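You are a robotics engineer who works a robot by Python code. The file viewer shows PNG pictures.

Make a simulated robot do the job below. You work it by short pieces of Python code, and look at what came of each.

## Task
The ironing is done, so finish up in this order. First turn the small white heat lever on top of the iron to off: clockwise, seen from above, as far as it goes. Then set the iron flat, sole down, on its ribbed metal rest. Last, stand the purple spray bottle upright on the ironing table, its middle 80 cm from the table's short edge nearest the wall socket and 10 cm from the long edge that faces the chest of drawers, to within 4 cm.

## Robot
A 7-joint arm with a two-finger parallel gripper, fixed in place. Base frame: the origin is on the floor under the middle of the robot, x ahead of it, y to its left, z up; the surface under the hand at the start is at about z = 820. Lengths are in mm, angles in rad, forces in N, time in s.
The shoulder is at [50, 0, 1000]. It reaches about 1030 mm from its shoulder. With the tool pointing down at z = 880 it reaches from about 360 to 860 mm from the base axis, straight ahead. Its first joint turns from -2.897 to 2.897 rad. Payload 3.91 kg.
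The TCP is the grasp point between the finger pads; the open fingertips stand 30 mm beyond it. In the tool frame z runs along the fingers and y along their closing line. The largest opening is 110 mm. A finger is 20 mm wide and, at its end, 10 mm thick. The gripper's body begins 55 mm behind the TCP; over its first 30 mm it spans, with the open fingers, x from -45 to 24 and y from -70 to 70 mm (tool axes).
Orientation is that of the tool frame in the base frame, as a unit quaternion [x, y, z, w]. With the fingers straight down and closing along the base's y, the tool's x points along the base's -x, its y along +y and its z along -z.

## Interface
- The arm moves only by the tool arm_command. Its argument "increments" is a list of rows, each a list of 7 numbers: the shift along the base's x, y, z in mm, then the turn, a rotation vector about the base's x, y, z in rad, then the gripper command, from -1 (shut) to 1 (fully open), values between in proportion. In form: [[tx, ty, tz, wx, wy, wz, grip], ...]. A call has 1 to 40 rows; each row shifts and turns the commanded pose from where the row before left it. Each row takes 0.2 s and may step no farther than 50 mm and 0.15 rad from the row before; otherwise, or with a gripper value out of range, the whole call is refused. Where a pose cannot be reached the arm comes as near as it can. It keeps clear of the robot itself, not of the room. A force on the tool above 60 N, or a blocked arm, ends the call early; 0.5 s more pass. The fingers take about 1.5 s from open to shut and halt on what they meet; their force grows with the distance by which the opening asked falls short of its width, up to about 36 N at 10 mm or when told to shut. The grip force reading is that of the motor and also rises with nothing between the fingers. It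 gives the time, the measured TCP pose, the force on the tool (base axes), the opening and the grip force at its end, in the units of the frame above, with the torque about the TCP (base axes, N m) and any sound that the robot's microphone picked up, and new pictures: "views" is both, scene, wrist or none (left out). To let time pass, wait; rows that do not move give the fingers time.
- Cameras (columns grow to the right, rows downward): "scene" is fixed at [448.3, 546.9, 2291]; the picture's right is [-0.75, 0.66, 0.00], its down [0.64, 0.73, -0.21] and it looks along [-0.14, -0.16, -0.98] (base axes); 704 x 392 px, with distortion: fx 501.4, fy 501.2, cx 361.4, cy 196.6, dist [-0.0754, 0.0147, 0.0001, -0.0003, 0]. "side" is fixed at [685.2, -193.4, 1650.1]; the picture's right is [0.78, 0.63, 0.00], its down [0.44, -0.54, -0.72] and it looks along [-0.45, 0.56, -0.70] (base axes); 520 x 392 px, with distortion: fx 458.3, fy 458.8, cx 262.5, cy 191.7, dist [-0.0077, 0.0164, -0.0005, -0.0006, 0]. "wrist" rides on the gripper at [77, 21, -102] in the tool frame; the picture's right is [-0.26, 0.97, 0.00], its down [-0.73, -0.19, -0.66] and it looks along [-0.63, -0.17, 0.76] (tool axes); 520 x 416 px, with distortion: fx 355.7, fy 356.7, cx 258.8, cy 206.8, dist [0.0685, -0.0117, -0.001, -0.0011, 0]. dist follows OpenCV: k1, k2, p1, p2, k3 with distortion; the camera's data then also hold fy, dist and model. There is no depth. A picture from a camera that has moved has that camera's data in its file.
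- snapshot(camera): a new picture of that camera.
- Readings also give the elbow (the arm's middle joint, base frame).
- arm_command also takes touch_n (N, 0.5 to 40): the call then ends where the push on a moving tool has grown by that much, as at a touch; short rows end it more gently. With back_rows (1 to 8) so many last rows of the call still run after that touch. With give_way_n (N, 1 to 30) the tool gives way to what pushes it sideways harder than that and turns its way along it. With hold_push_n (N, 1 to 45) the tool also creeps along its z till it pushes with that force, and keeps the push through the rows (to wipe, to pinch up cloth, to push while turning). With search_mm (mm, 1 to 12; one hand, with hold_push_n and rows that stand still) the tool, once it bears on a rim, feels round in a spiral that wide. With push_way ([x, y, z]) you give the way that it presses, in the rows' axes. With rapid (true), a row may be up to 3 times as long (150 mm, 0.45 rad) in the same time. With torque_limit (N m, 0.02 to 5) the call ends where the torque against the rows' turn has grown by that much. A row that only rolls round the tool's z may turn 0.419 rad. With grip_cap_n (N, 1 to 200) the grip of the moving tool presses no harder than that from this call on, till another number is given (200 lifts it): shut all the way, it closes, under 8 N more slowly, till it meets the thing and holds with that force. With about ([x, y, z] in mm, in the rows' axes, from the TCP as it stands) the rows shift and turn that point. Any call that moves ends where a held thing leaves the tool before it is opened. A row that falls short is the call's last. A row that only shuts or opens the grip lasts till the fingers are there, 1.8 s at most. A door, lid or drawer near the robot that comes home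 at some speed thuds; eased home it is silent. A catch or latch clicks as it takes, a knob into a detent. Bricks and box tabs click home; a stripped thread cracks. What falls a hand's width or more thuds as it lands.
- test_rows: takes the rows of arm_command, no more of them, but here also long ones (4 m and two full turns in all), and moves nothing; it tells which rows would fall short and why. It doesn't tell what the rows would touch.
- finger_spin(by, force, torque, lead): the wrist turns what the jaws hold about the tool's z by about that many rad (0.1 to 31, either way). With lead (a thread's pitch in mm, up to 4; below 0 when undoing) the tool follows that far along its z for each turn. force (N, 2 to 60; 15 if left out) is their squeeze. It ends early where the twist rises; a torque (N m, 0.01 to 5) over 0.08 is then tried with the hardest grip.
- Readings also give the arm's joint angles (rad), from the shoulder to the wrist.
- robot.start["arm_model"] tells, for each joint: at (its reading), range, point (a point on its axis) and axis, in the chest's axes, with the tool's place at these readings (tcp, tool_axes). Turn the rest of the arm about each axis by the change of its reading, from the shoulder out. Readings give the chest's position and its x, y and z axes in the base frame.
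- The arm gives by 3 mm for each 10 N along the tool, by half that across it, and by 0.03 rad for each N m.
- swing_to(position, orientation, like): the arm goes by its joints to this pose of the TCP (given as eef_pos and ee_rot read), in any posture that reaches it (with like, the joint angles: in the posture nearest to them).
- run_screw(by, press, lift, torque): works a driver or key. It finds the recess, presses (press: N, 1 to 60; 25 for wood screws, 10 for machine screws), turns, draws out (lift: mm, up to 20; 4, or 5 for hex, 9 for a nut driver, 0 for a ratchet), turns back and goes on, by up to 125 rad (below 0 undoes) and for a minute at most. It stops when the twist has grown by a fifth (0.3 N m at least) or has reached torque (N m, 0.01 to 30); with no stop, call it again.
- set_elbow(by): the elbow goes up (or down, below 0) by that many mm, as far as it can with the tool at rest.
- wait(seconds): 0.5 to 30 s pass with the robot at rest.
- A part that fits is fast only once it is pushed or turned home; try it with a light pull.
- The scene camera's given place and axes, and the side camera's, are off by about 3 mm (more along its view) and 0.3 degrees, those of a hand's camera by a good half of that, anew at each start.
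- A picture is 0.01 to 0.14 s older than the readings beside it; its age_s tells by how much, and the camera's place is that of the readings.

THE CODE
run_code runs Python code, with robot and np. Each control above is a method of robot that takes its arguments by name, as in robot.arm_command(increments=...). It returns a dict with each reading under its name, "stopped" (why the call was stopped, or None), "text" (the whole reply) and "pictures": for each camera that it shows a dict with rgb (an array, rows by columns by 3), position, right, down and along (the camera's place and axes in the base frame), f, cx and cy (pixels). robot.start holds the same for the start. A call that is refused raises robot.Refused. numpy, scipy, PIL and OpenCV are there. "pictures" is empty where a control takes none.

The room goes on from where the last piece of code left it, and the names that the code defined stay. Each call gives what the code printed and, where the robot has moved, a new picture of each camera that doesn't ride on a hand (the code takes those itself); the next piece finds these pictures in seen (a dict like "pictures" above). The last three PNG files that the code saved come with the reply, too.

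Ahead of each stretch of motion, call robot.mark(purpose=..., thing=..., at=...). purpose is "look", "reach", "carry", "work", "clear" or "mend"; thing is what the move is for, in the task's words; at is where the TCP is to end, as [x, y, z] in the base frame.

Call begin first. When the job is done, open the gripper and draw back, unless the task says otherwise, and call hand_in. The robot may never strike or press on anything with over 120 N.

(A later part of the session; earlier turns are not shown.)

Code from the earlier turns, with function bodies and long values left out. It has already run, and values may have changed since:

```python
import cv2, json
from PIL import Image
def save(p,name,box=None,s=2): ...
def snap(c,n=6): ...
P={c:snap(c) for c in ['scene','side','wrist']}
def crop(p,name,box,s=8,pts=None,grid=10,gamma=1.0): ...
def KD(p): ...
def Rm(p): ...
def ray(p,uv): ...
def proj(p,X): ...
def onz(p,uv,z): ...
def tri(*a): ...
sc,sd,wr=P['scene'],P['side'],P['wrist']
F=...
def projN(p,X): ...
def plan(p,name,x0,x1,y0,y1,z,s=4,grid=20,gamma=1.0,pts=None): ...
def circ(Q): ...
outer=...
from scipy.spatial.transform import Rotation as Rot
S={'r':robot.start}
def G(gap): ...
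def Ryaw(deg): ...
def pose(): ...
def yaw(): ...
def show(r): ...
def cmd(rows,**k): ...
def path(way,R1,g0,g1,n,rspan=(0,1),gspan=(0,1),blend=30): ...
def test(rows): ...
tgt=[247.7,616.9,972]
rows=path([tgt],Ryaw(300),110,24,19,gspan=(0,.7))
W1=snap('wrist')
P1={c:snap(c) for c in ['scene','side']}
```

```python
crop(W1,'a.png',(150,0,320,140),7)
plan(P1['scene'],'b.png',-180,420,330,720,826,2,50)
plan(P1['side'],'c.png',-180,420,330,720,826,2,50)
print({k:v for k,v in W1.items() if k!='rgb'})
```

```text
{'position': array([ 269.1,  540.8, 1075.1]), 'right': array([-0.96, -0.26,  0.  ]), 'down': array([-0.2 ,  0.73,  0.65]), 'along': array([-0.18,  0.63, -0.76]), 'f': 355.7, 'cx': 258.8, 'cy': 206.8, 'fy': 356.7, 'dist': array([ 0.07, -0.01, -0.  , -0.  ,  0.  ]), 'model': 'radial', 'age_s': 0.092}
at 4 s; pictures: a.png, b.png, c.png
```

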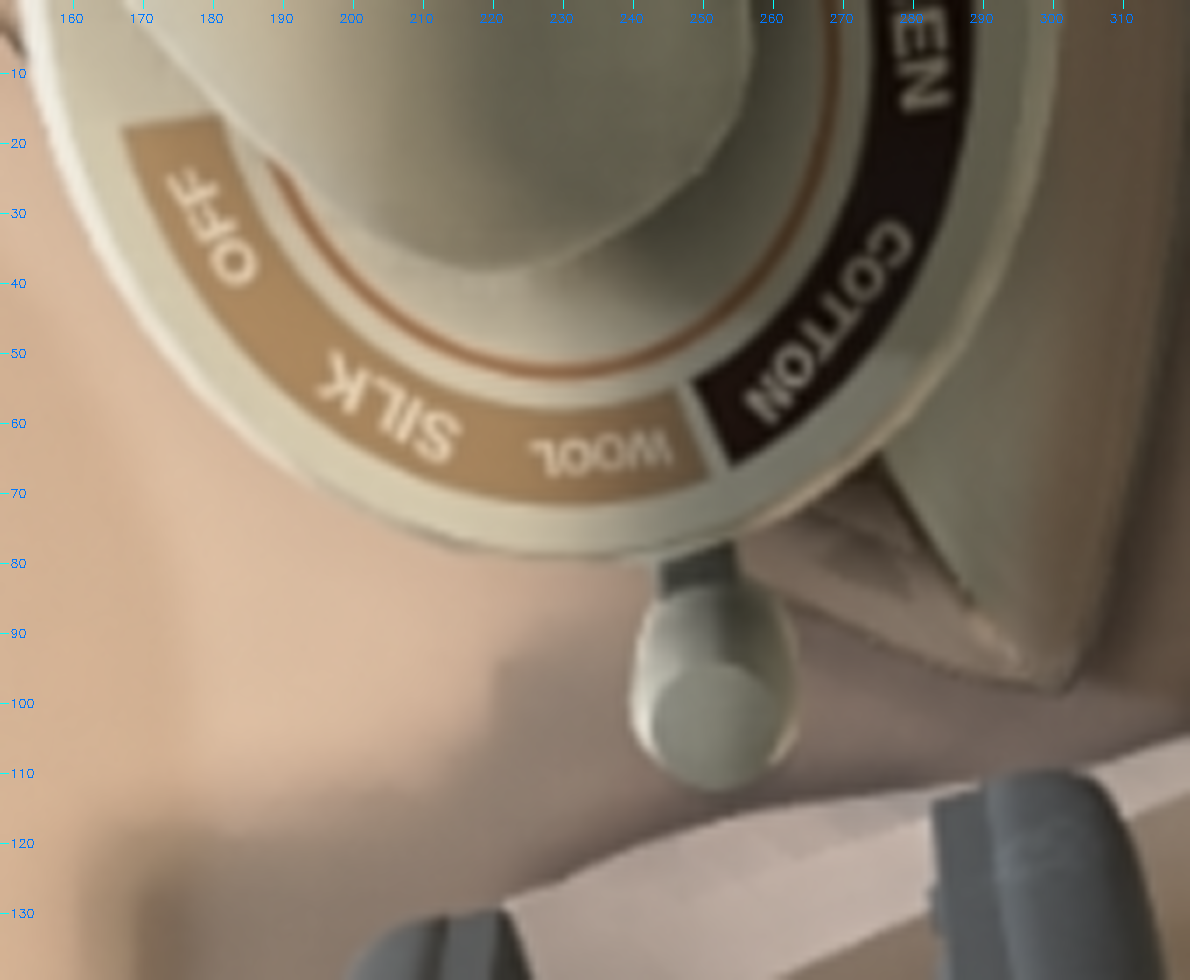

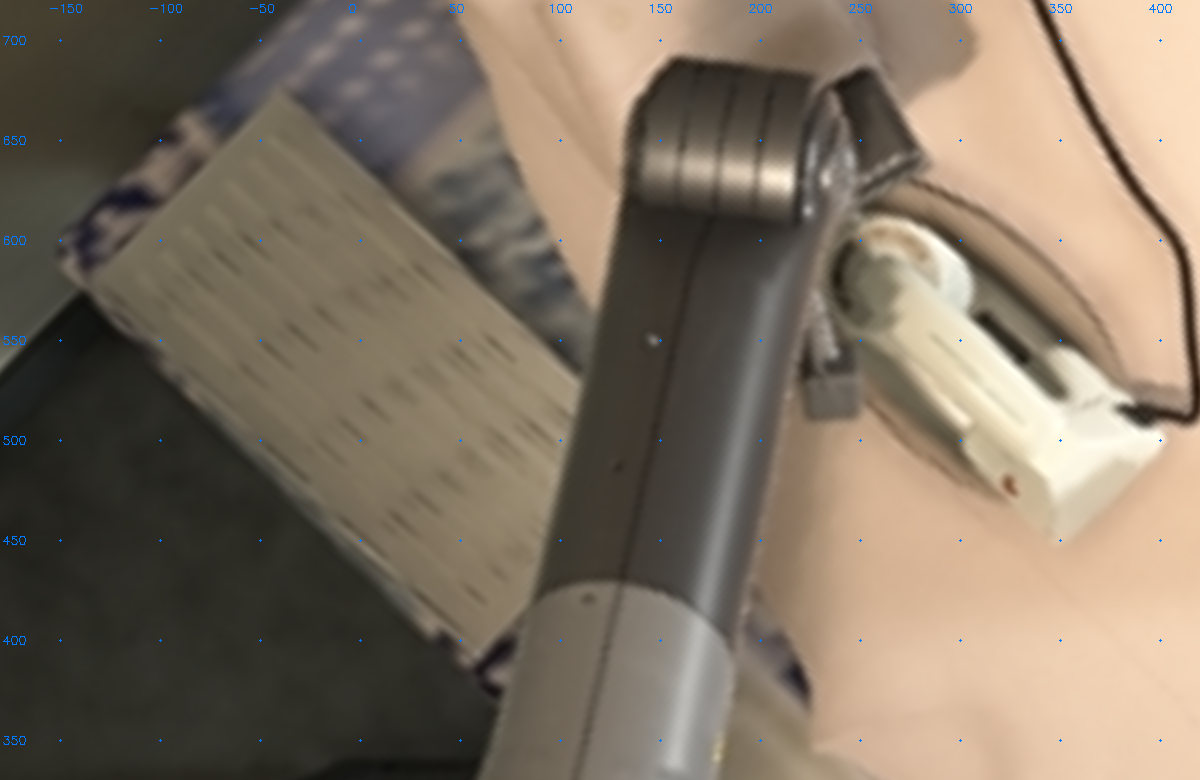

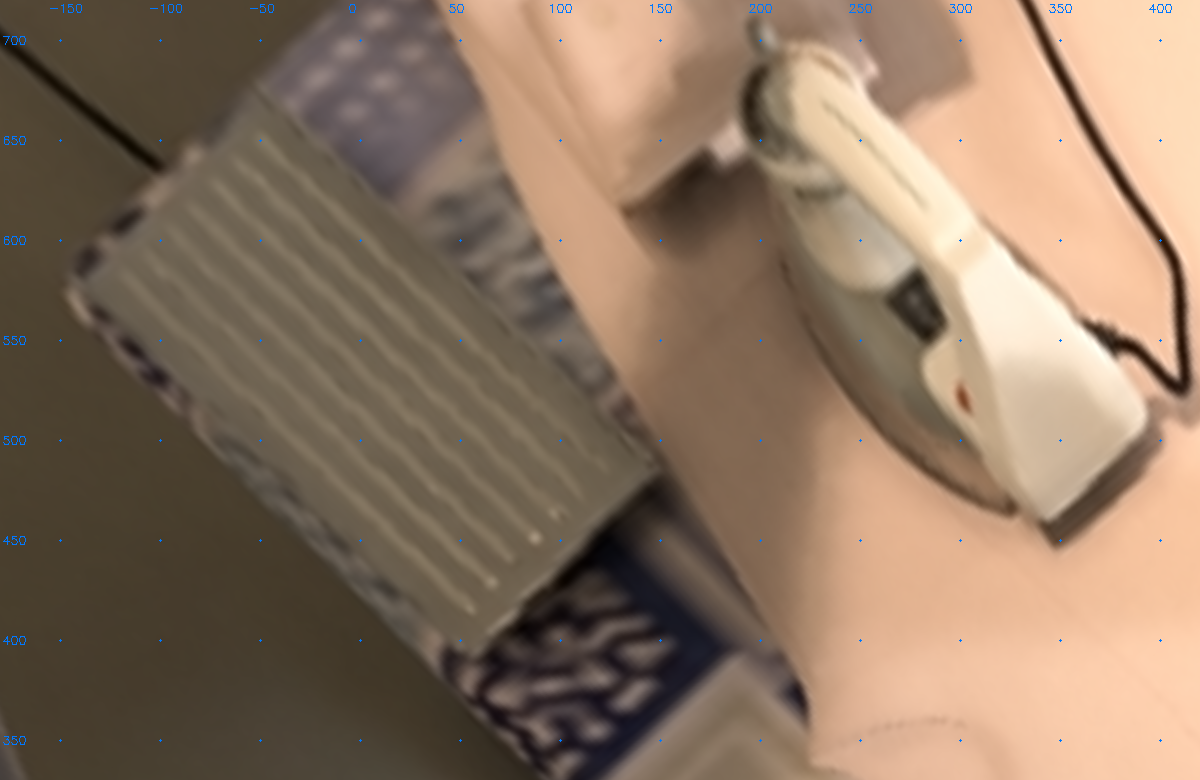

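```python
print('knob',tri((wr,(338.3,35.3)),(W1,(252,103.2))),tri((wr,(338.3,35.3)),(W1,(252,103.2)),(sd,(328.3,152.3))))
print('cotton outer',tri((wr,(318.7,45.3)),(W1,(254,66.3))))
print('cotton inner',tri((wr,(314.7,50.8)),(W1,(248.3,54))))
print('off outer',tri((wr,(315.7,89.5)),(W1,(167,17.8))))
o1=[(167,17.8),(172,31),(180,44.5),(192,57.5),(205,66),(218,70.5),(232,71.7),(251,67.7),(254,66.3),(268,56.5),(279,42),(286,24),(288.7,5)]
for z in [908,910,912,914]:
    print(z,circ([onz(W1,u,z) for u in o1])[:2],circ([onz(wr,u,z) for u in outer])[:2],onz(W1,(252,103.2),z),onz(W1,(180,32),z))
print('tip',tri((W1,(301.5,98)),(sc,(445,275.3))))
print('knob width',onz(W1,(239.8,98),906),onz(W1,(263.7,98),906))
p,R=pose()
pts=[p+R.apply([x,y,30]) for x in(-10,10) for y in (-21.9,-11.9,11.9,21.9)]
crop(W1,'a.png',(170,70,350,210),6,pts=pts)
crop(P1['side'],'b.png',(300,110,360,180),12,pts=pts)
plan(W1,'c.png',210,330,550,660,912,8,10)
```

```text
knob (array([251.22, 616.09, 906.86]), [0.0, 0.0]) (array([249.92, 614.54, 911.7 ]), [1.0, 1.9, 1.6])
cotton outer (array([254.75, 598.53, 907.06]), [0.1, 0.1])
cotton inner (array([258.6 , 594.39, 906.25]), [0.1, 0.1])
off outer (array([295.53, 590.4 , 903.08]), [0.2, 0.2])
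908 (array([271.55, 579.02]), np.float64(25.50282137801183)) (array([270.75, 579.74]), np.float64(24.865270408561358)) [251.33 615.57 908.  ] [289.1  593.05 908.  ]
910 (array([271.52, 578.56]), np.float64(25.197581146074615)) (array([269.98, 579.7 ]), np.float64(24.716909606603085)) [251.55 614.67 910.  ] [288.86 592.43 910.  ]
912 (array([271.49, 578.1 ]), np.float64(24.892340914151895)) (array([269.21, 579.66]), np.float64(24.5685488046423)) [251.76 613.78 912.  ] [288.62 591.8  912.  ]
914 (array([271.46, 577.65]), np.float64(24.5871006822087)) (array([268.45, 579.62]), np.float64(24.420188002683727)) [251.97 612.88 914.  ] [288.38 591.18 914.  ]
tip (array([207.19, 641.64, 819.42]), [0.0, 0.0])
knob width [257.61 615.46 906.  ] [246.21 612.35 906.  ]
at 4 s; pictures: a.png, b.png, c.png
```

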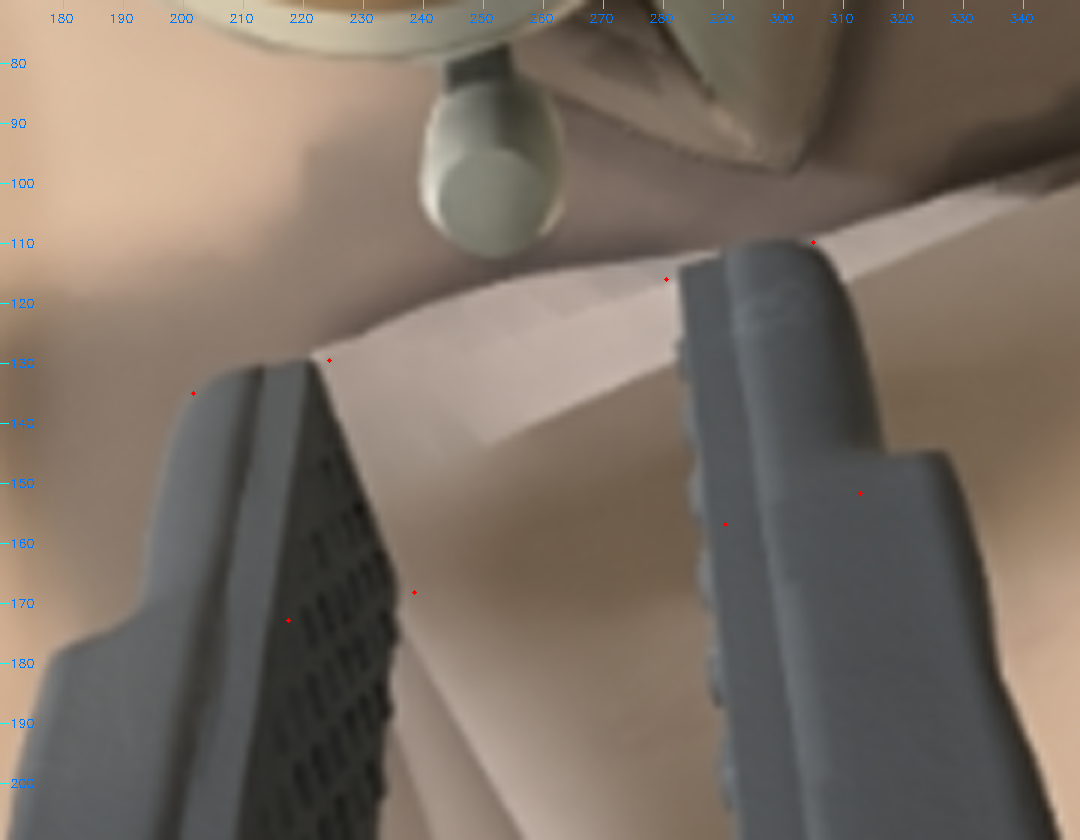

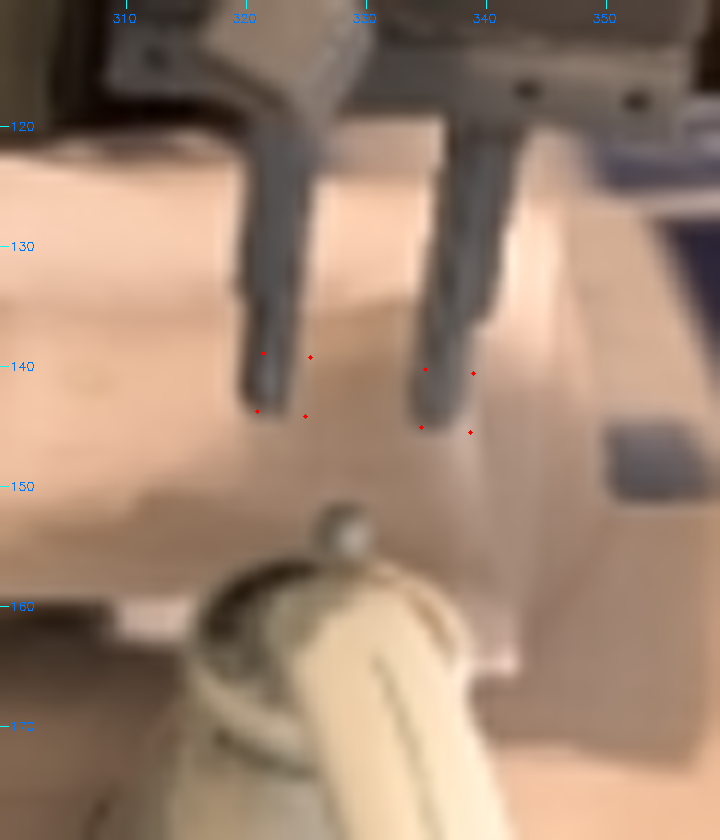

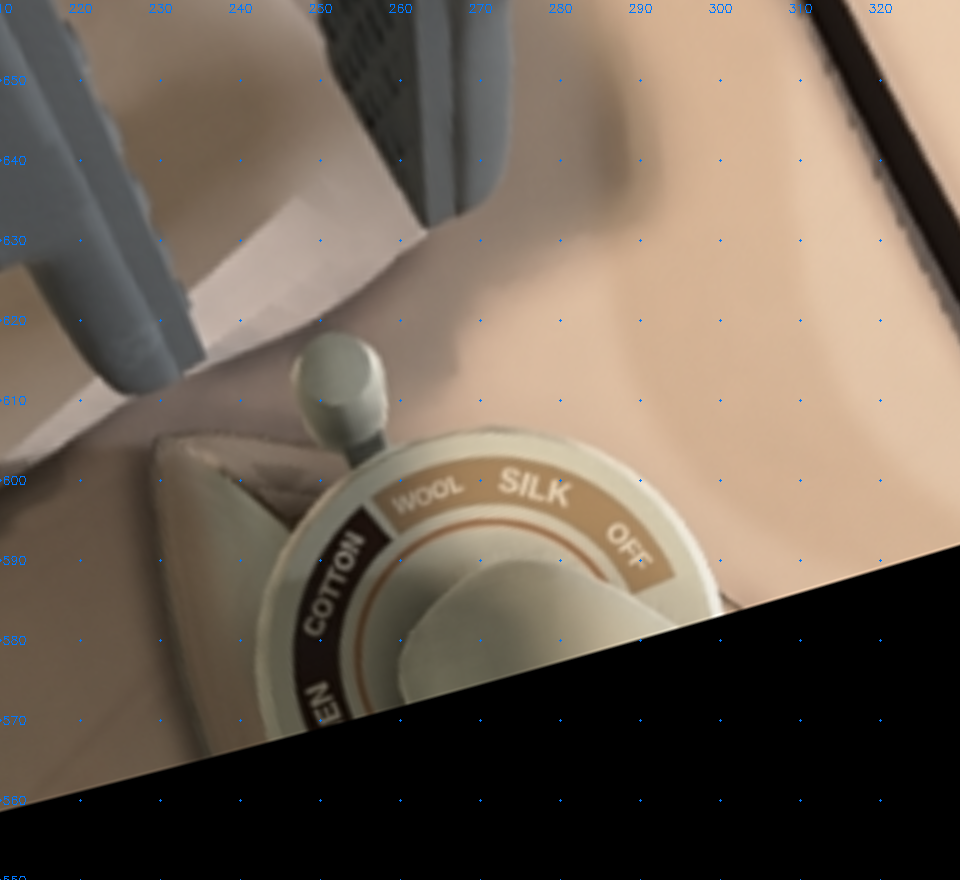

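```python
from scipy.optimize import least_squares
def corr(p,c):
    q=dict(p);M=Rm(p);M2=Rot.from_rotvec(c[:3]).as_matrix()@M
    q['right'],q['down'],q['along']=M2;q['position']=np.array(p['position'])+M.T@c[3:6];return q
V={'sc':(sc,0),'sd':(sd,1),'w0':(wr,2),'w1':(W1,2)}
OBS={k:{'sc':v[0],'sd':v[1],'w0':v[2]} for k,v in F.items()}
OBS['knob']['w1']=(252,103.2);OBS['knob']['sd']=(328.3,152.8)
OBS['co']={'w0':(318.7,45.3),'w1':(254,66.3)}
OBS['ci']={'w0':(314.7,50.8),'w1':(248.3,54)}
OBS['oo']={'w0':(315.7,89.5),'w1':(167,17.8)}
OBS['tip']={'w1':(301.5,98),'sc':(445,275.3)}
OBS['r1']={'sc':(513.7,184.7),'sd':(210,129)}
OBS['r2']={'sc':(513.5,228.4),'sd':(254.3,126)}
OBS['r3']={'sc':tuple(proj(sc,[57,389,826])),'sd':(214,191.3)}
OBS['col1']={'sc':tuple(proj(sc,[226,343,826])),'sd':tuple(proj(sd,[224,336,826])),'w0':(80,49.5)}
OBS['slv']={'sc':(439.5,298.5),'sd':(289.3,159.3),'w1':(418.5,78.5)}
p,R=pose()
KN=[('w1',p+R.apply([10,0,30]),((221+282.5)/2,(129.3+114)/2),1.),('sd',p+R.apply([9,0,30]),(328.8,144.6),.4)]
def BA():
    names=list(OBS);X0=np.array([tri(*[(V[v][0],uv) for v,uv in OBS[n].items()])[0] for n in names])
    def res(x):
        C=x[:18].reshape(3,6);X=x[18:].reshape(-1,3);cam={k:corr(p,C[i]) for k,(p,i) in V.items()};e=[]
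        for n,Xi in zip(names,X):
            for v,uv in OBS[n].items(): e+=list((projN(cam[v],Xi)[0]-uv)/(.5 if v[0]=='s' else .7))
        for v,Xi,uv,s in KN: e+=list((projN(cam[v],Xi)[0]-uv)/s)
        for i,k in enumerate([1,1,.55]): e+=list(C[i]/(k*np.array([.004,.004,.004,2.5,2.5,4])))
        return np.array(e)
    s=least_squares(res,np.r_[np.zeros(18),X0.ravel()],loss='soft_l1',x_scale='jac')
    C=s.x[:18].reshape(3,6);X=dict(zip(names,s.x[18:].reshape(-1,3)))
    print(C*[57.3,57.3,57.3,1,1,1],s.cost)
    for k in X: print(k,X[k])
    return C,X
C,X=BA()
for z in [907,909,911]: print(z,circ([onz(corr(W1,C[2]),u,z) for u in o1])[:2],circ([onz(corr(wr,C[2]),u,z) for u in outer])[:2])
```

```text
[[-0.01 -0.08  0.09  0.15 -0.39  0.33]
 [-0.01 -0.14  0.03  0.46 -0.05  0.76]
 [-0.01  0.04  0.02  0.26  0.59 -0.31]] 124.70229687641694
knob [251.12 615.83 908.71]
lamp [326.38 480.42 875.16]
gf [295.06 554.08 937.96]
gr [338.17 511.37 935.24]
linen [253.27 564.97 912.73]
co [254.65 598.45 908.57]
ci [258.45 594.26 907.77]
oo [295.26 590.38 904.82]
tip [205.98 643.28 816.31]
r1 [-138.08  581.87  824.16]
r2 [-42.96 676.37 825.14]
r3 [ 56.33 390.69 826.61]
col1 [222.89 343.72 818.  ]
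slv [143.96 601.13 843.33]
907 (array([271.39, 579.56]), np.float64(25.752737338889588)) (array([271.55, 579.74]), np.float64(24.97727917314101))
909 (array([271.36, 579.11]), np.float64(25.44746958980737)) (array([270.78, 579.7 ]), np.float64(24.828967783729514))
911 (array([271.33, 578.65]), np.float64(25.14220184072532)) (array([270.02, 579.66]), np.float64(24.68065639432812))
at 4 s; pictures: none, as the robot has not moved
```

```python
OBS['slv']={'sd':(289.3,159.3),'w1':(418.5,78.5)}
C,X=BA()
for z in [907,909,911]: print(z,circ([onz(corr(W1,C[2]),u,z) for u in o1])[:2],circ([onz(corr(wr,C[2]),u,z) for u in outer])[:2])
```

```text
[[ 0.   -0.05  0.07  0.22 -0.33  0.66]
 [ 0.03 -0.13  0.06  0.53 -0.08  0.4 ]
 [ 0.01  0.04  0.    0.22  0.67 -0.51]] 3.9258610970988608
knob [251.18 615.82 908.89]
lamp [326.76 480.22 874.79]
gf [295.41 553.97 937.56]
gr [338.55 511.21 934.95]
linen [253.58 564.91 912.2 ]
co [254.68 598.42 908.87]
ci [258.48 594.23 908.07]
oo [295.27 590.33 905.16]
tip [206.4  642.71 818.08]
r1 [-137.83  581.64  823.3 ]
r2 [-42.62 676.15 824.44]
r3 [ 56.68 390.4  826.  ]
col1 [223.12 343.38 817.46]
slv [141.7  602.28 839.73]
907 (array([271.41, 579.6 ]), np.float64(25.78521738666608)) (array([271.7 , 579.72]), np.float64(24.999400841890125))
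909 (array([271.38, 579.15]), np.float64(25.479937022072633)) (array([270.93, 579.68]), np.float64(24.85104869639105))
911 (array([271.35, 578.69]), np.float64(25.174656657477463)) (array([270.17, 579.64]), np.float64(24.702696550861702))
at 4 s; pictures: none, as the robot has not moved
```

```python
CEN=np.array([271.0,579.3])
def pol(r,a,z): a=np.radians(a);return [CEN[0]+r*np.cos(a),CEN[1]+r*np.sin(a),z]
tgt=pol(43.5,118.5,926)
robot.mark(purpose='reach',thing='heat lever',at=[float(v) for v in tgt])
rows=path([pol(43.5,118.5,948),tgt],Ryaw(298.5),24,24,9,rspan=(0,.5))
r=cmd(rows,touch_n=4)
W2=corr(snap('wrist'),C[2]);save(W2,'a.png')
s2=snap('side');crop(s2,'b.png',(290,110,370,200),10)
```

```text
time_s: 6.7
eef_pos: [249.2, 616.4, 926.1]
ee_rot: [0.859, -0.512, 0.0, 0.001]
ft_force: [-0.1, -0.5, -0.1]
wrist_torque: [0.03, -0.02, -0.01]
finger_gap: 23.8
gripper_force: 0.0
joint angles: [-0.998, 0.688, 0.393, 1.471, -0.286, 1.04, -0.611]
elbow: [199.4, 253.2, 1301.3]
joints allow a turn about the tool's z of: [4.363, -2.793]
chest position: [-0.0, 1.5, 1000.2]
chest axes: [[1.0, 0.0, -0.0001], [0.0, 1.0, -0.0001], [0.0001, 0.0001, 1.0]]
at 7 s; pictures: scene, side, a.png, b.png
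```

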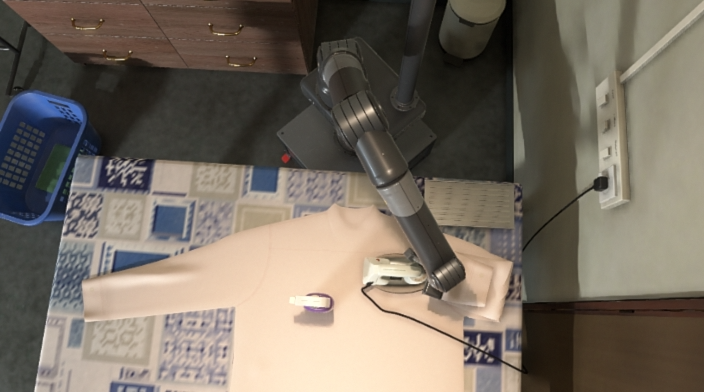

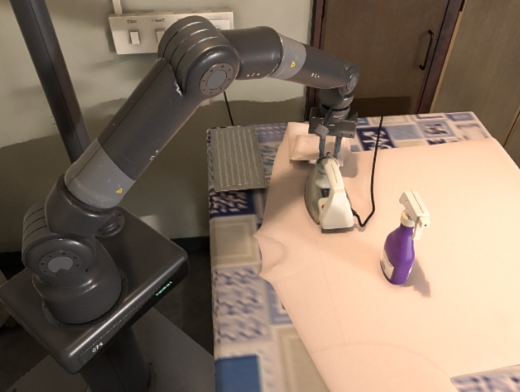

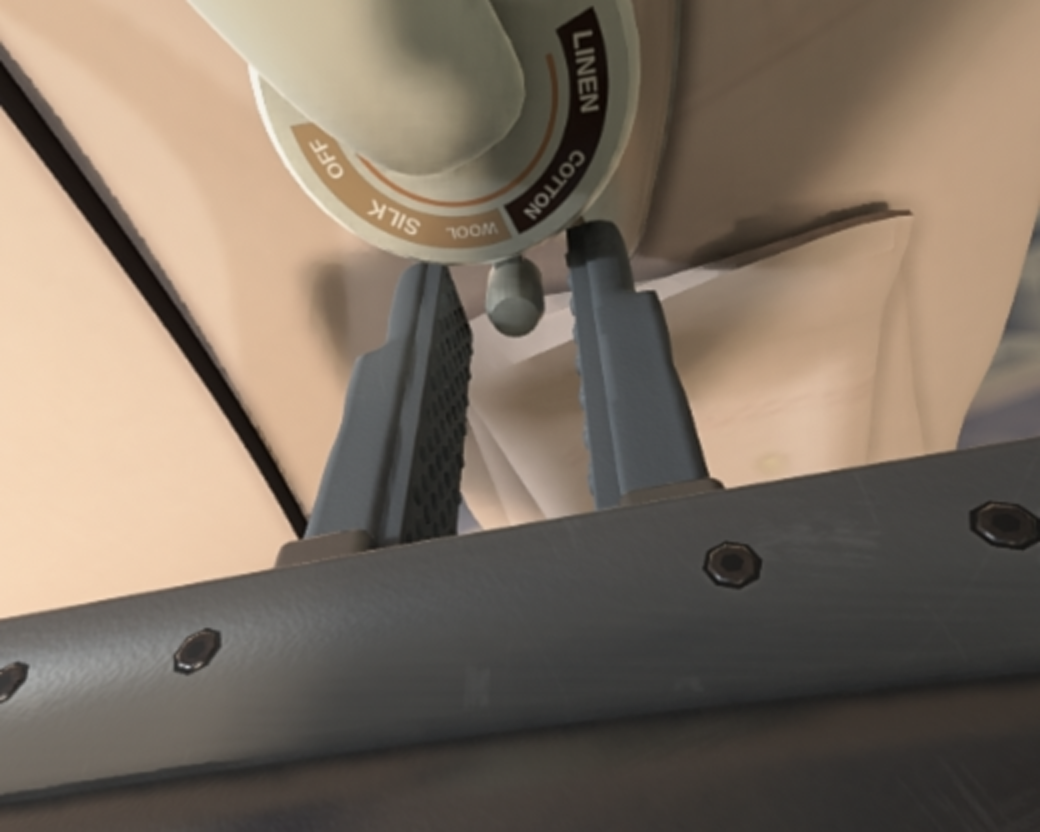

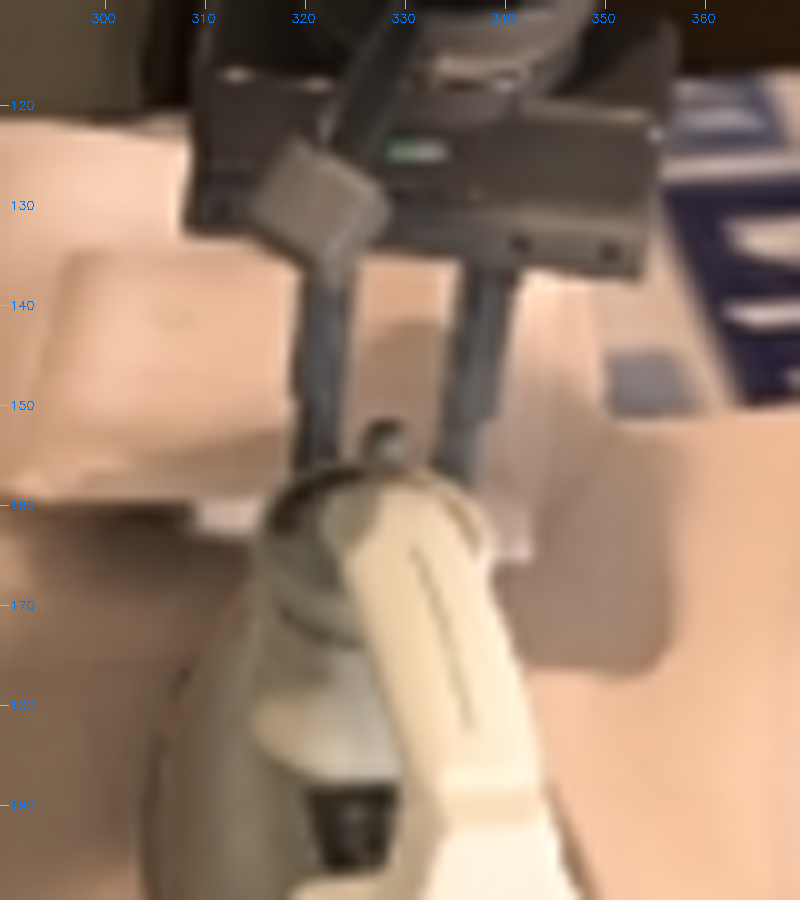

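```python
print(tri((corr(W1,C[2]),(252,103.2)),(W2,(258,157))))
robot.mark(purpose='work',thing='heat lever',at=[float(v) for v in pol(43,30,926)])
p,R=pose()
rows=[[0,0,0,0,0,-np.radians(a),G(24)] for a in [2,3]+[3.5]*17]
r=cmd(rows,about=[float(CEN[0]-p[0]),float(CEN[1]-p[1]),0.],touch_n=3.0)
print(yaw())
W3=corr(snap('wrist'),C[2]);save(W3,'a.png')
plan(W3,'b.png',210,350,530,660,909,7,10)
```

```text
(array([251.01, 613.76, 912.98]), [0.6, 0.6])
time_s: 10.8
eef_pos: [296.1, 613.6, 925.7]
ee_rot: [-0.453, 0.892, 0.0, 0.002]
ft_force: [-1.0, 0.5, -0.7]
wrist_torque: [0.01, 0.01, 0.0]
finger_gap: 23.8
gripper_force: 0.2
joint angles: [-1.122, 0.688, 0.108, 1.419, -0.082, 1.038, 0.307]
elbow: [175.2, 267.9, 1300.0]
joints allow a turn about the tool's z of: [3.316, -3.84]
chest position: [-0.0, 1.5, 1000.2]
chest axes: [[1.0, 0.0, 0.0], [0.0, 1.0, -0.0001], [0.0, 0.0001, 1.0]]
233.84743560659797
at 11 s; pictures: scene, side, a.png, b.png
```

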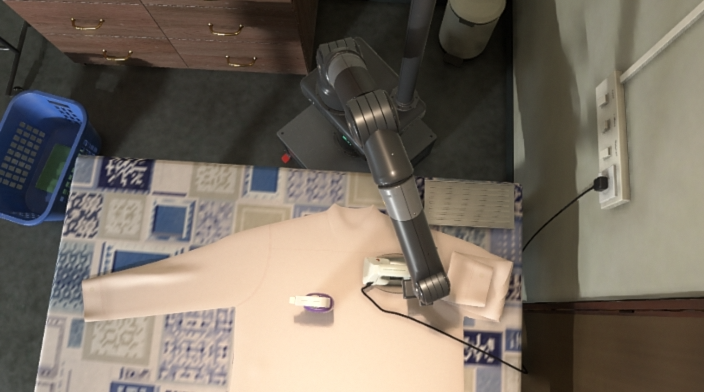

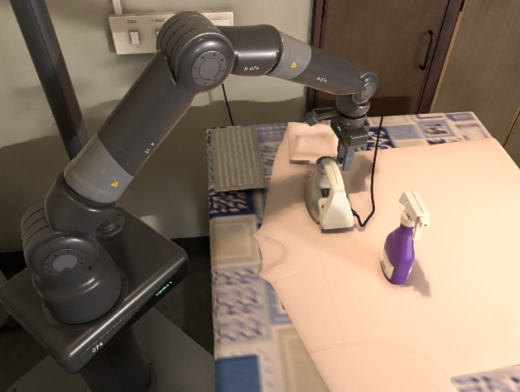

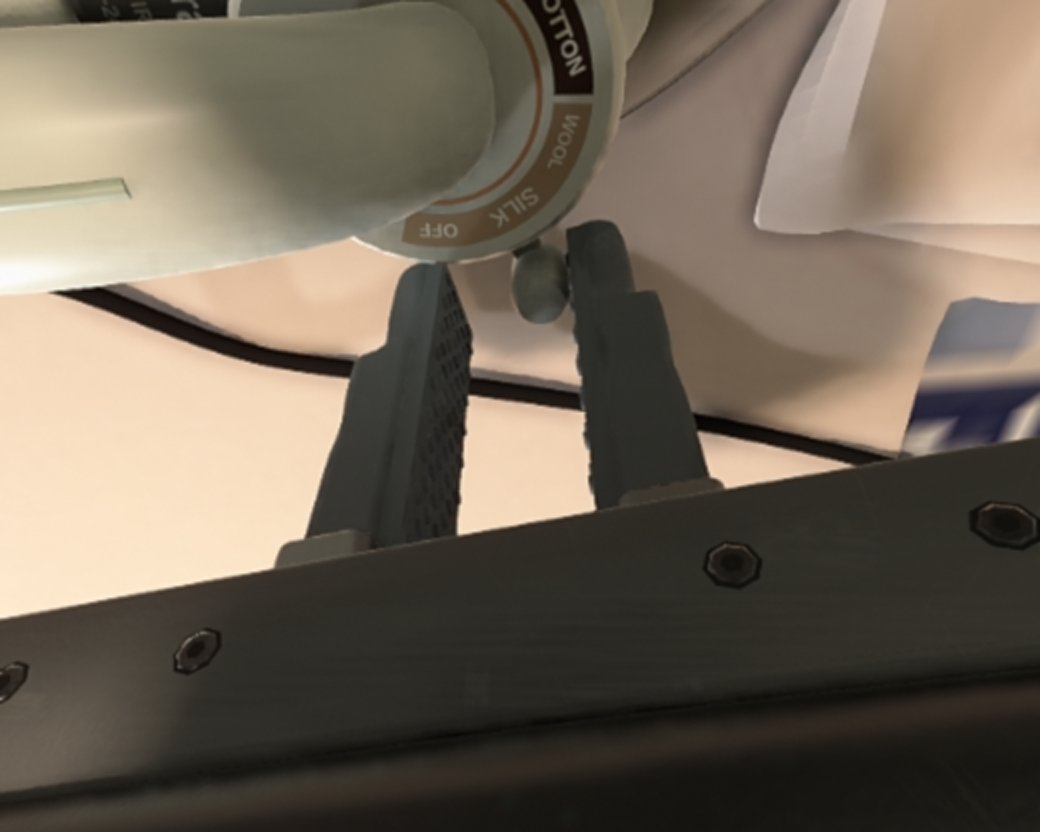

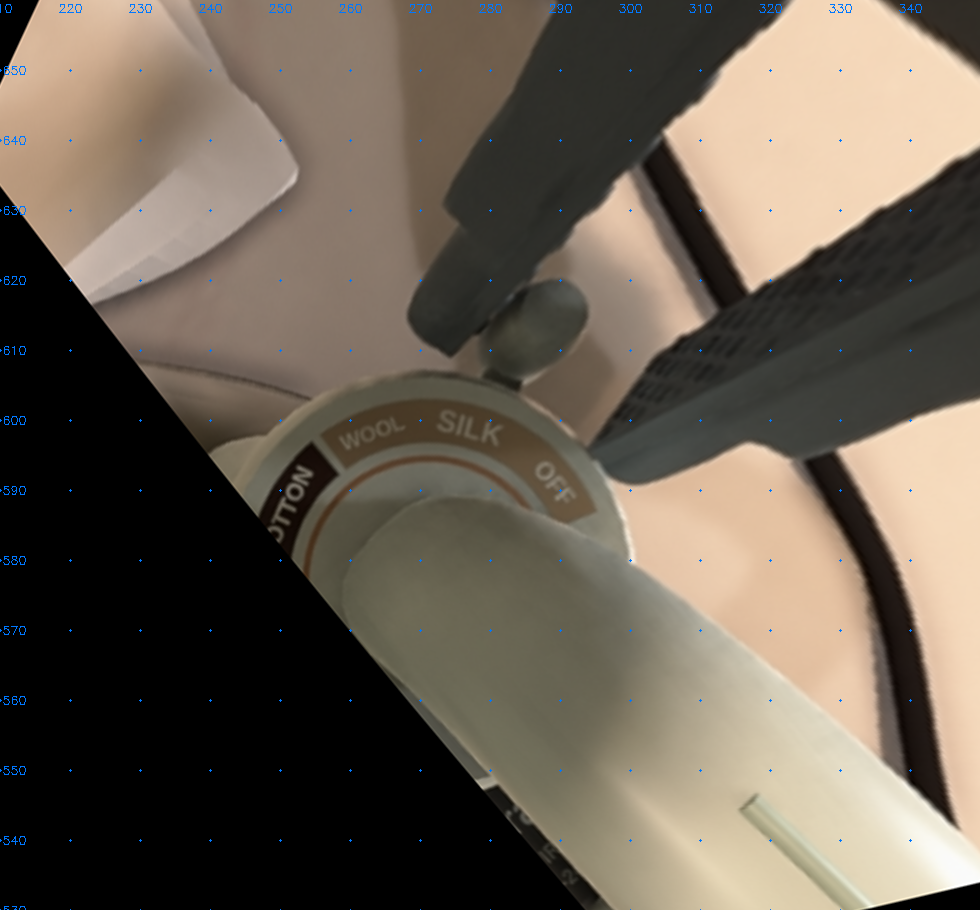

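```python
sdA=snap('side');scA=snap('scene')
p,R=pose()
rows=[[0,0,-0.15 if i<12 else 0,0,0,-np.radians(1.5),G(24)] for i in range(22)]
r=cmd(rows,about=[float(CEN[0]-p[0]),float(CEN[1]-p[1]),0.],touch_n=2.0)
print(yaw())
W4=corr(snap('wrist'),C[2]);save(W4,'a.png')
plan(W4,'b.png',210,350,530,660,909,7,10)
sdB=snap('side')
save(np.hstack([P1['side']['rgb'][140:245,290:380],sdA['rgb'][140:245,290:380],sdB['rgb'][140:245,290:380]]),'c.png',s=5)
```

```text
time_s: 15.7
eef_pos: [310.2, 599.5, 924.5]
ee_rot: [-0.199, 0.98, -0.003, 0.002]
ft_force: [-0.3, -0.5, 0.4]
wrist_torque: [0.04, 0.0, 0.04]
finger_gap: 23.8
gripper_force: 0.1
joint angles: [-1.171, 0.668, -0.012, 1.454, 0.003, 1.021, 0.759]
elbow: [162.3, 269.6, 1304.3]
joints allow a turn about the tool's z of: [2.793, -4.363]
chest position: [-0.0, 1.5, 1000.2]
chest axes: [[1.0, 0.0, 0.0], [0.0, 1.0, -0.0001], [0.0, 0.0001, 1.0]]
stopped in row 22: the force on the tool changed by as much as was asked; the commanded pose now lies on the row's line, as far along as the tool got
202.95748542147294
at 16 s; pictures: scene, side, a.png, b.png, c.png
```

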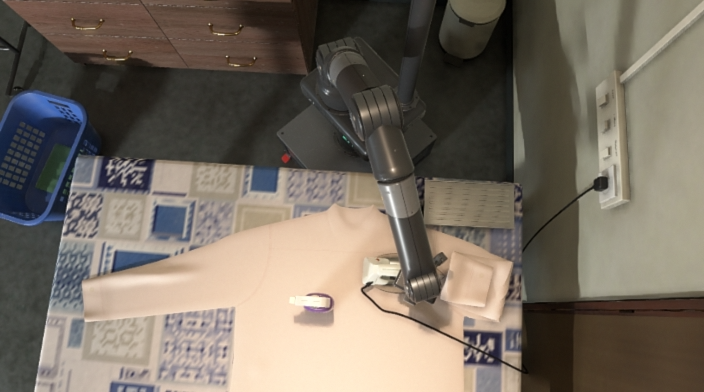

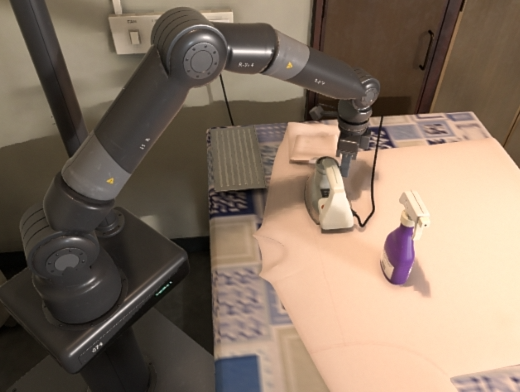

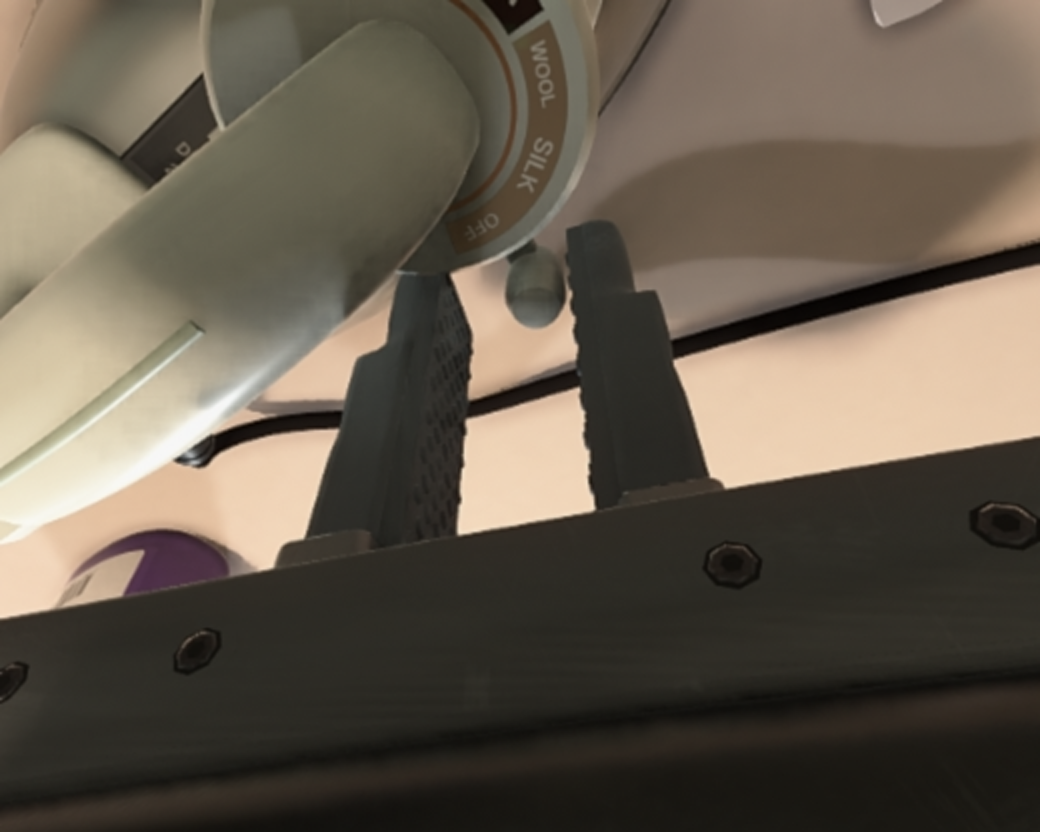

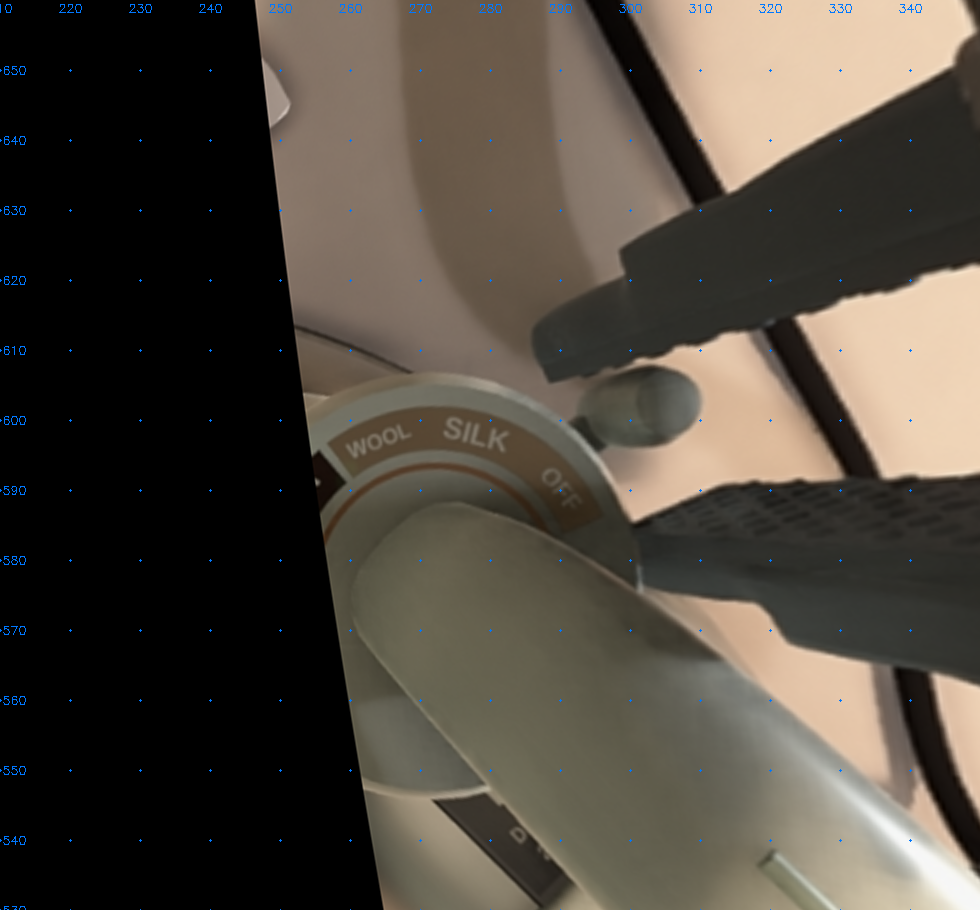

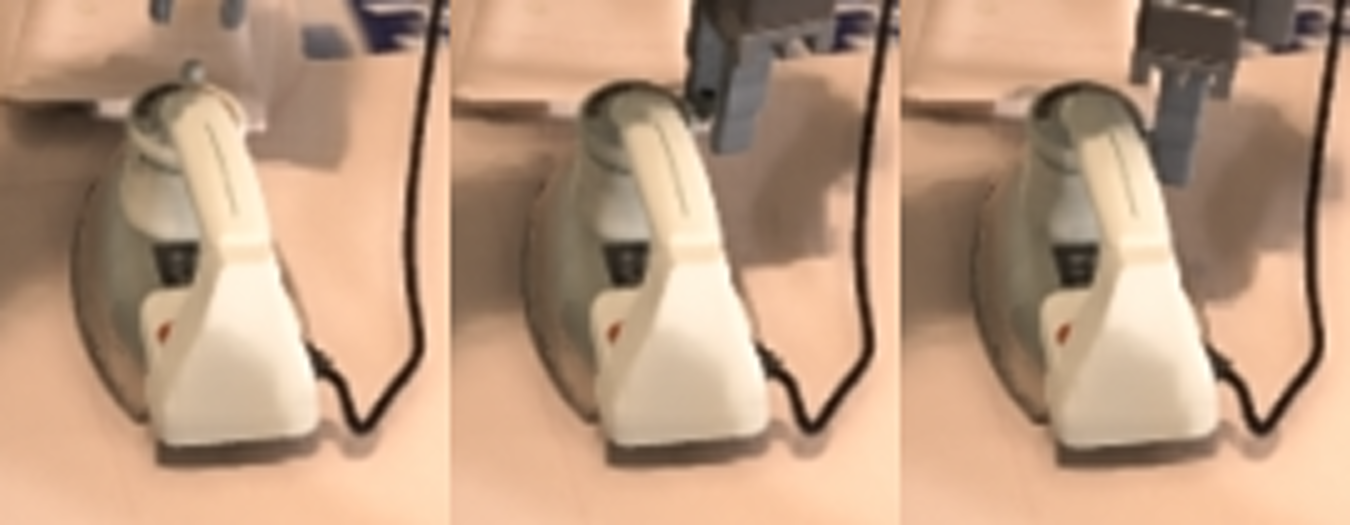

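```python
def shift(a,b,box):
    A=cv2.cvtColor(a['rgb'].astype(np.float32),cv2.COLOR_RGB2GRAY);B=cv2.cvtColor(b['rgb'].astype(np.float32),cv2.COLOR_RGB2GRAY)
    T=A[box[1]:box[3],box[0]:box[2]];M=np.array([[1,0,box[0]],[0,1,box[1]]],np.float32)
    c,M=cv2.findTransformECC(T,B,M,cv2.MOTION_TRANSLATION,(3,100,1e-5),None,1);return round(c,3),M[:,2]-box[:2]
for nm,box in [('heel',(315,215,345,238)),('lamp',(316,198,329,212)),('label',(316,184,332,200)),('left edge',(300,175,315,215)),('dial',(312,155,326,175))]:
    print(nm,shift(P1['side'],sdA,box),shift(sdA,sdB,box))
for q in [sd,P1['side'],sdA,sdB]: print(q['rgb'][205:208,322:324].mean((0,1)))
sc_,sd_,w0=corr(sc,C[0]),corr(sd,C[1]),corr(wr,C[2]);w1=corr(W1,C[2])
print('gf',tri((w0,(281,114.3)),(W3,(63,93.5)),(sd_,(331,164.2))))
print('oo',tri((w0,(315.7,89.5)),(w1,(167,17.8)),(W2,(145.3,63.3)),(W3,(200.5,120.7))))
print('co',tri((w0,(318.7,45.3)),(w1,(254,66.3)),(W2,(259,116)),(W3,(296,46.5))))
print('now oo',onz(W4,(229,127.5),908),'gf',onz(W4,(98.5,163),937.5),onz(W4,(0,237),936.5))
plan(W4,'a.png',230,380,480,640,928,6,10)
plan(sc_,'b.png',190,420,430,670,822,4,20)
plan(w0,'c.png',230,380,480,640,928,6,10)
```

```text
heel (1.0, array([0.03, 0.02])) (0.995, array([-0.05,  0.26]))
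lamp (1.0, array([-0.01, -0.02])) (0.997, array([-0.14,  0.31]))
label (0.987, array([ 0.05, -0.07])) (0.989, array([-0.15,  0.18]))
left edge (0.905, array([0.42, 2.02])) (0.988, array([0.17, 1.04]))
dial (0.642, array([0.75, 0.14])) (0.952, array([-0.13,  0.21]))
[148.44  98.86  67.61]
[145.86  96.83  66.33]
[145.72  97.31  66.67]
[147.78  98.17  67.39]
gf (array([295.55, 552.35, 938.9 ]), [1.8, 2.1, 0.8])
oo (array([294.13, 588.85, 909.79]), [1.5, 0.5, 0.7, 2.0])
co (array([254.24, 597.77, 910.29]), [0.5, 0.6, 0.7, 1.1])
now oo [296.95 586.73 908.  ] gf [298.05 549.93 937.5 ] [336.34 511.23 936.5 ]
at 16 s; pictures: a.png, b.png, c.png
```

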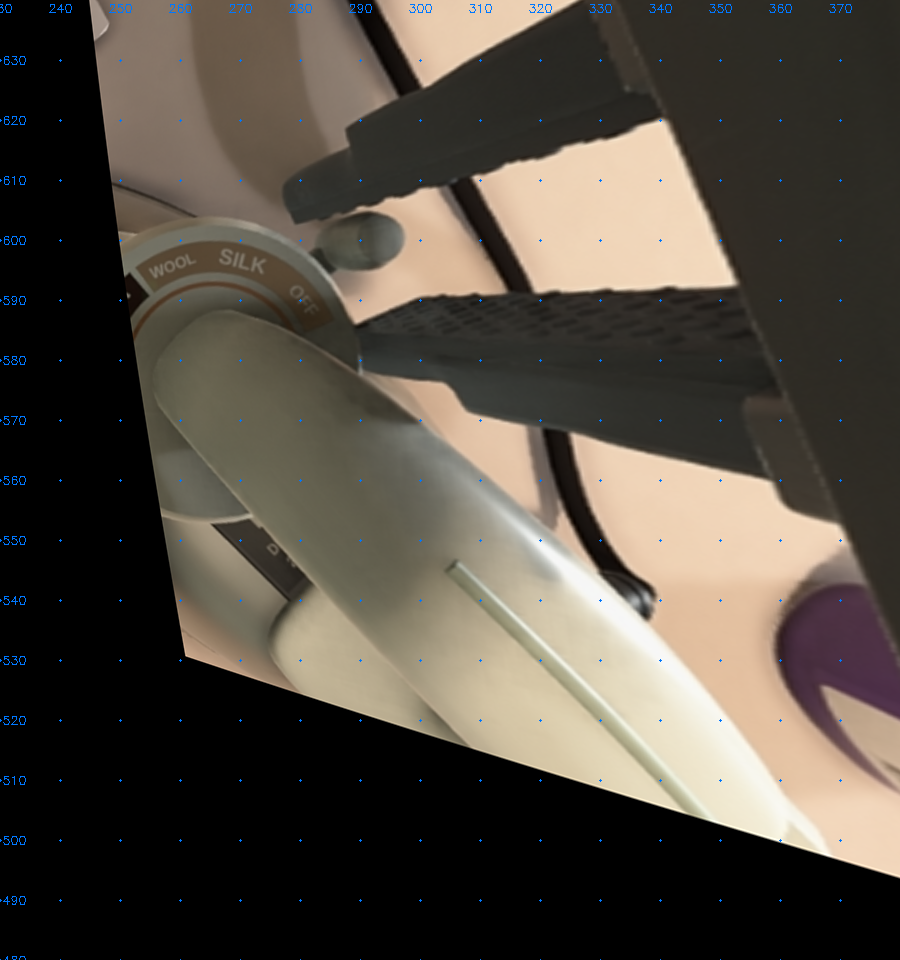

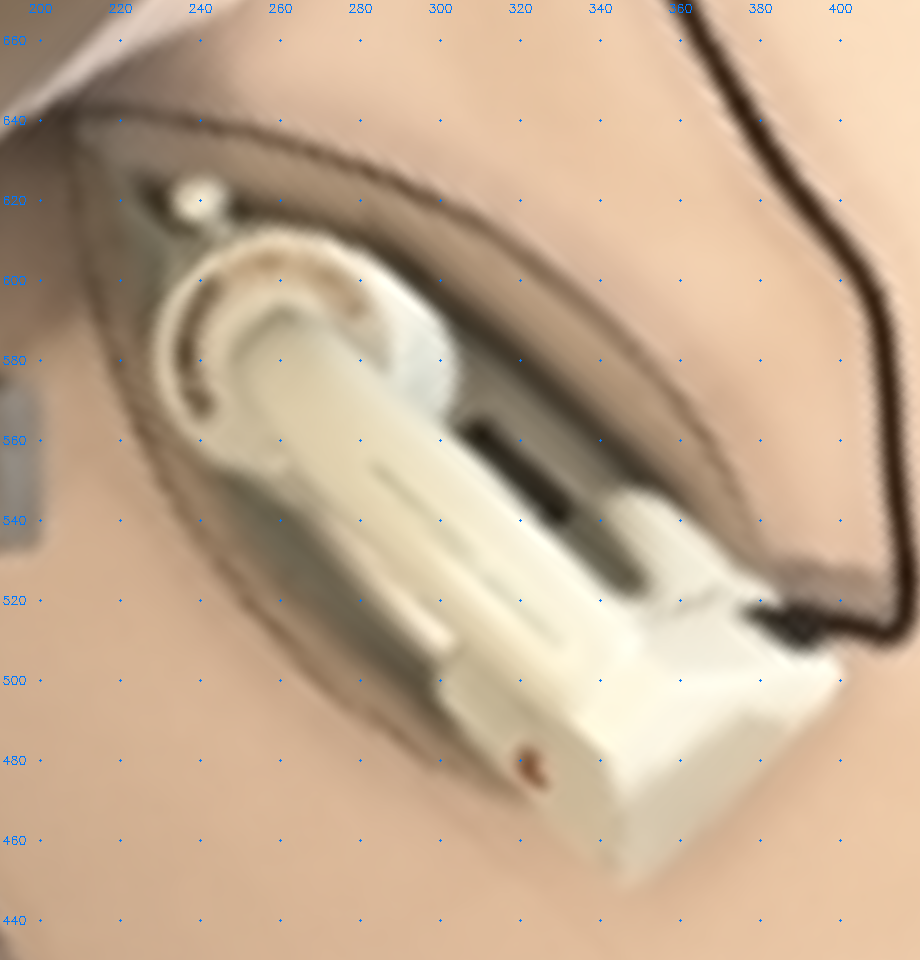

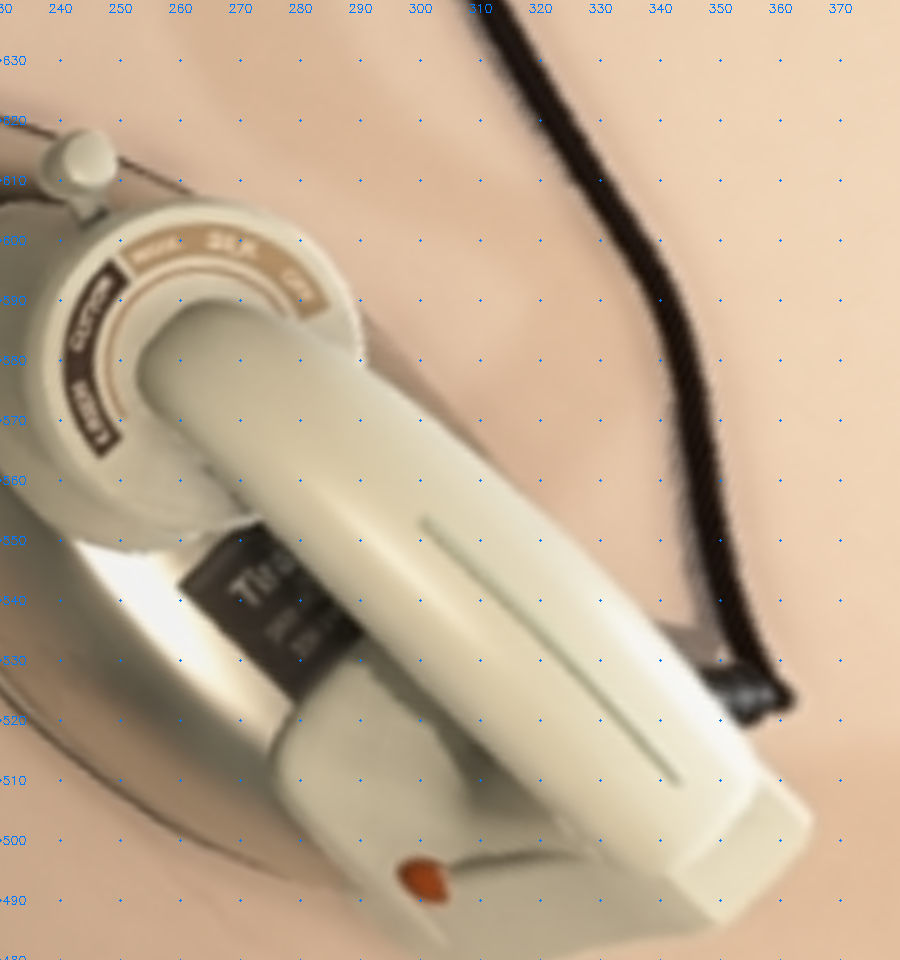

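```python
p,R=pose()
tgt=[305.5,543.5,980.]
robot.mark(purpose='reach',thing='iron',at=tgt)
rows=path([[p[0],p[1]+.5,992],[305.5,543.5,992],tgt],Ryaw(135),24,62,17,rspan=(.36,1),gspan=(.36,.7),blend=22)
test(rows);print(np.abs(np.array(rows))[:,5].max())
```

```text
every row is in reach
0.13237359144892147
at 16 s; pictures: scene, side
```

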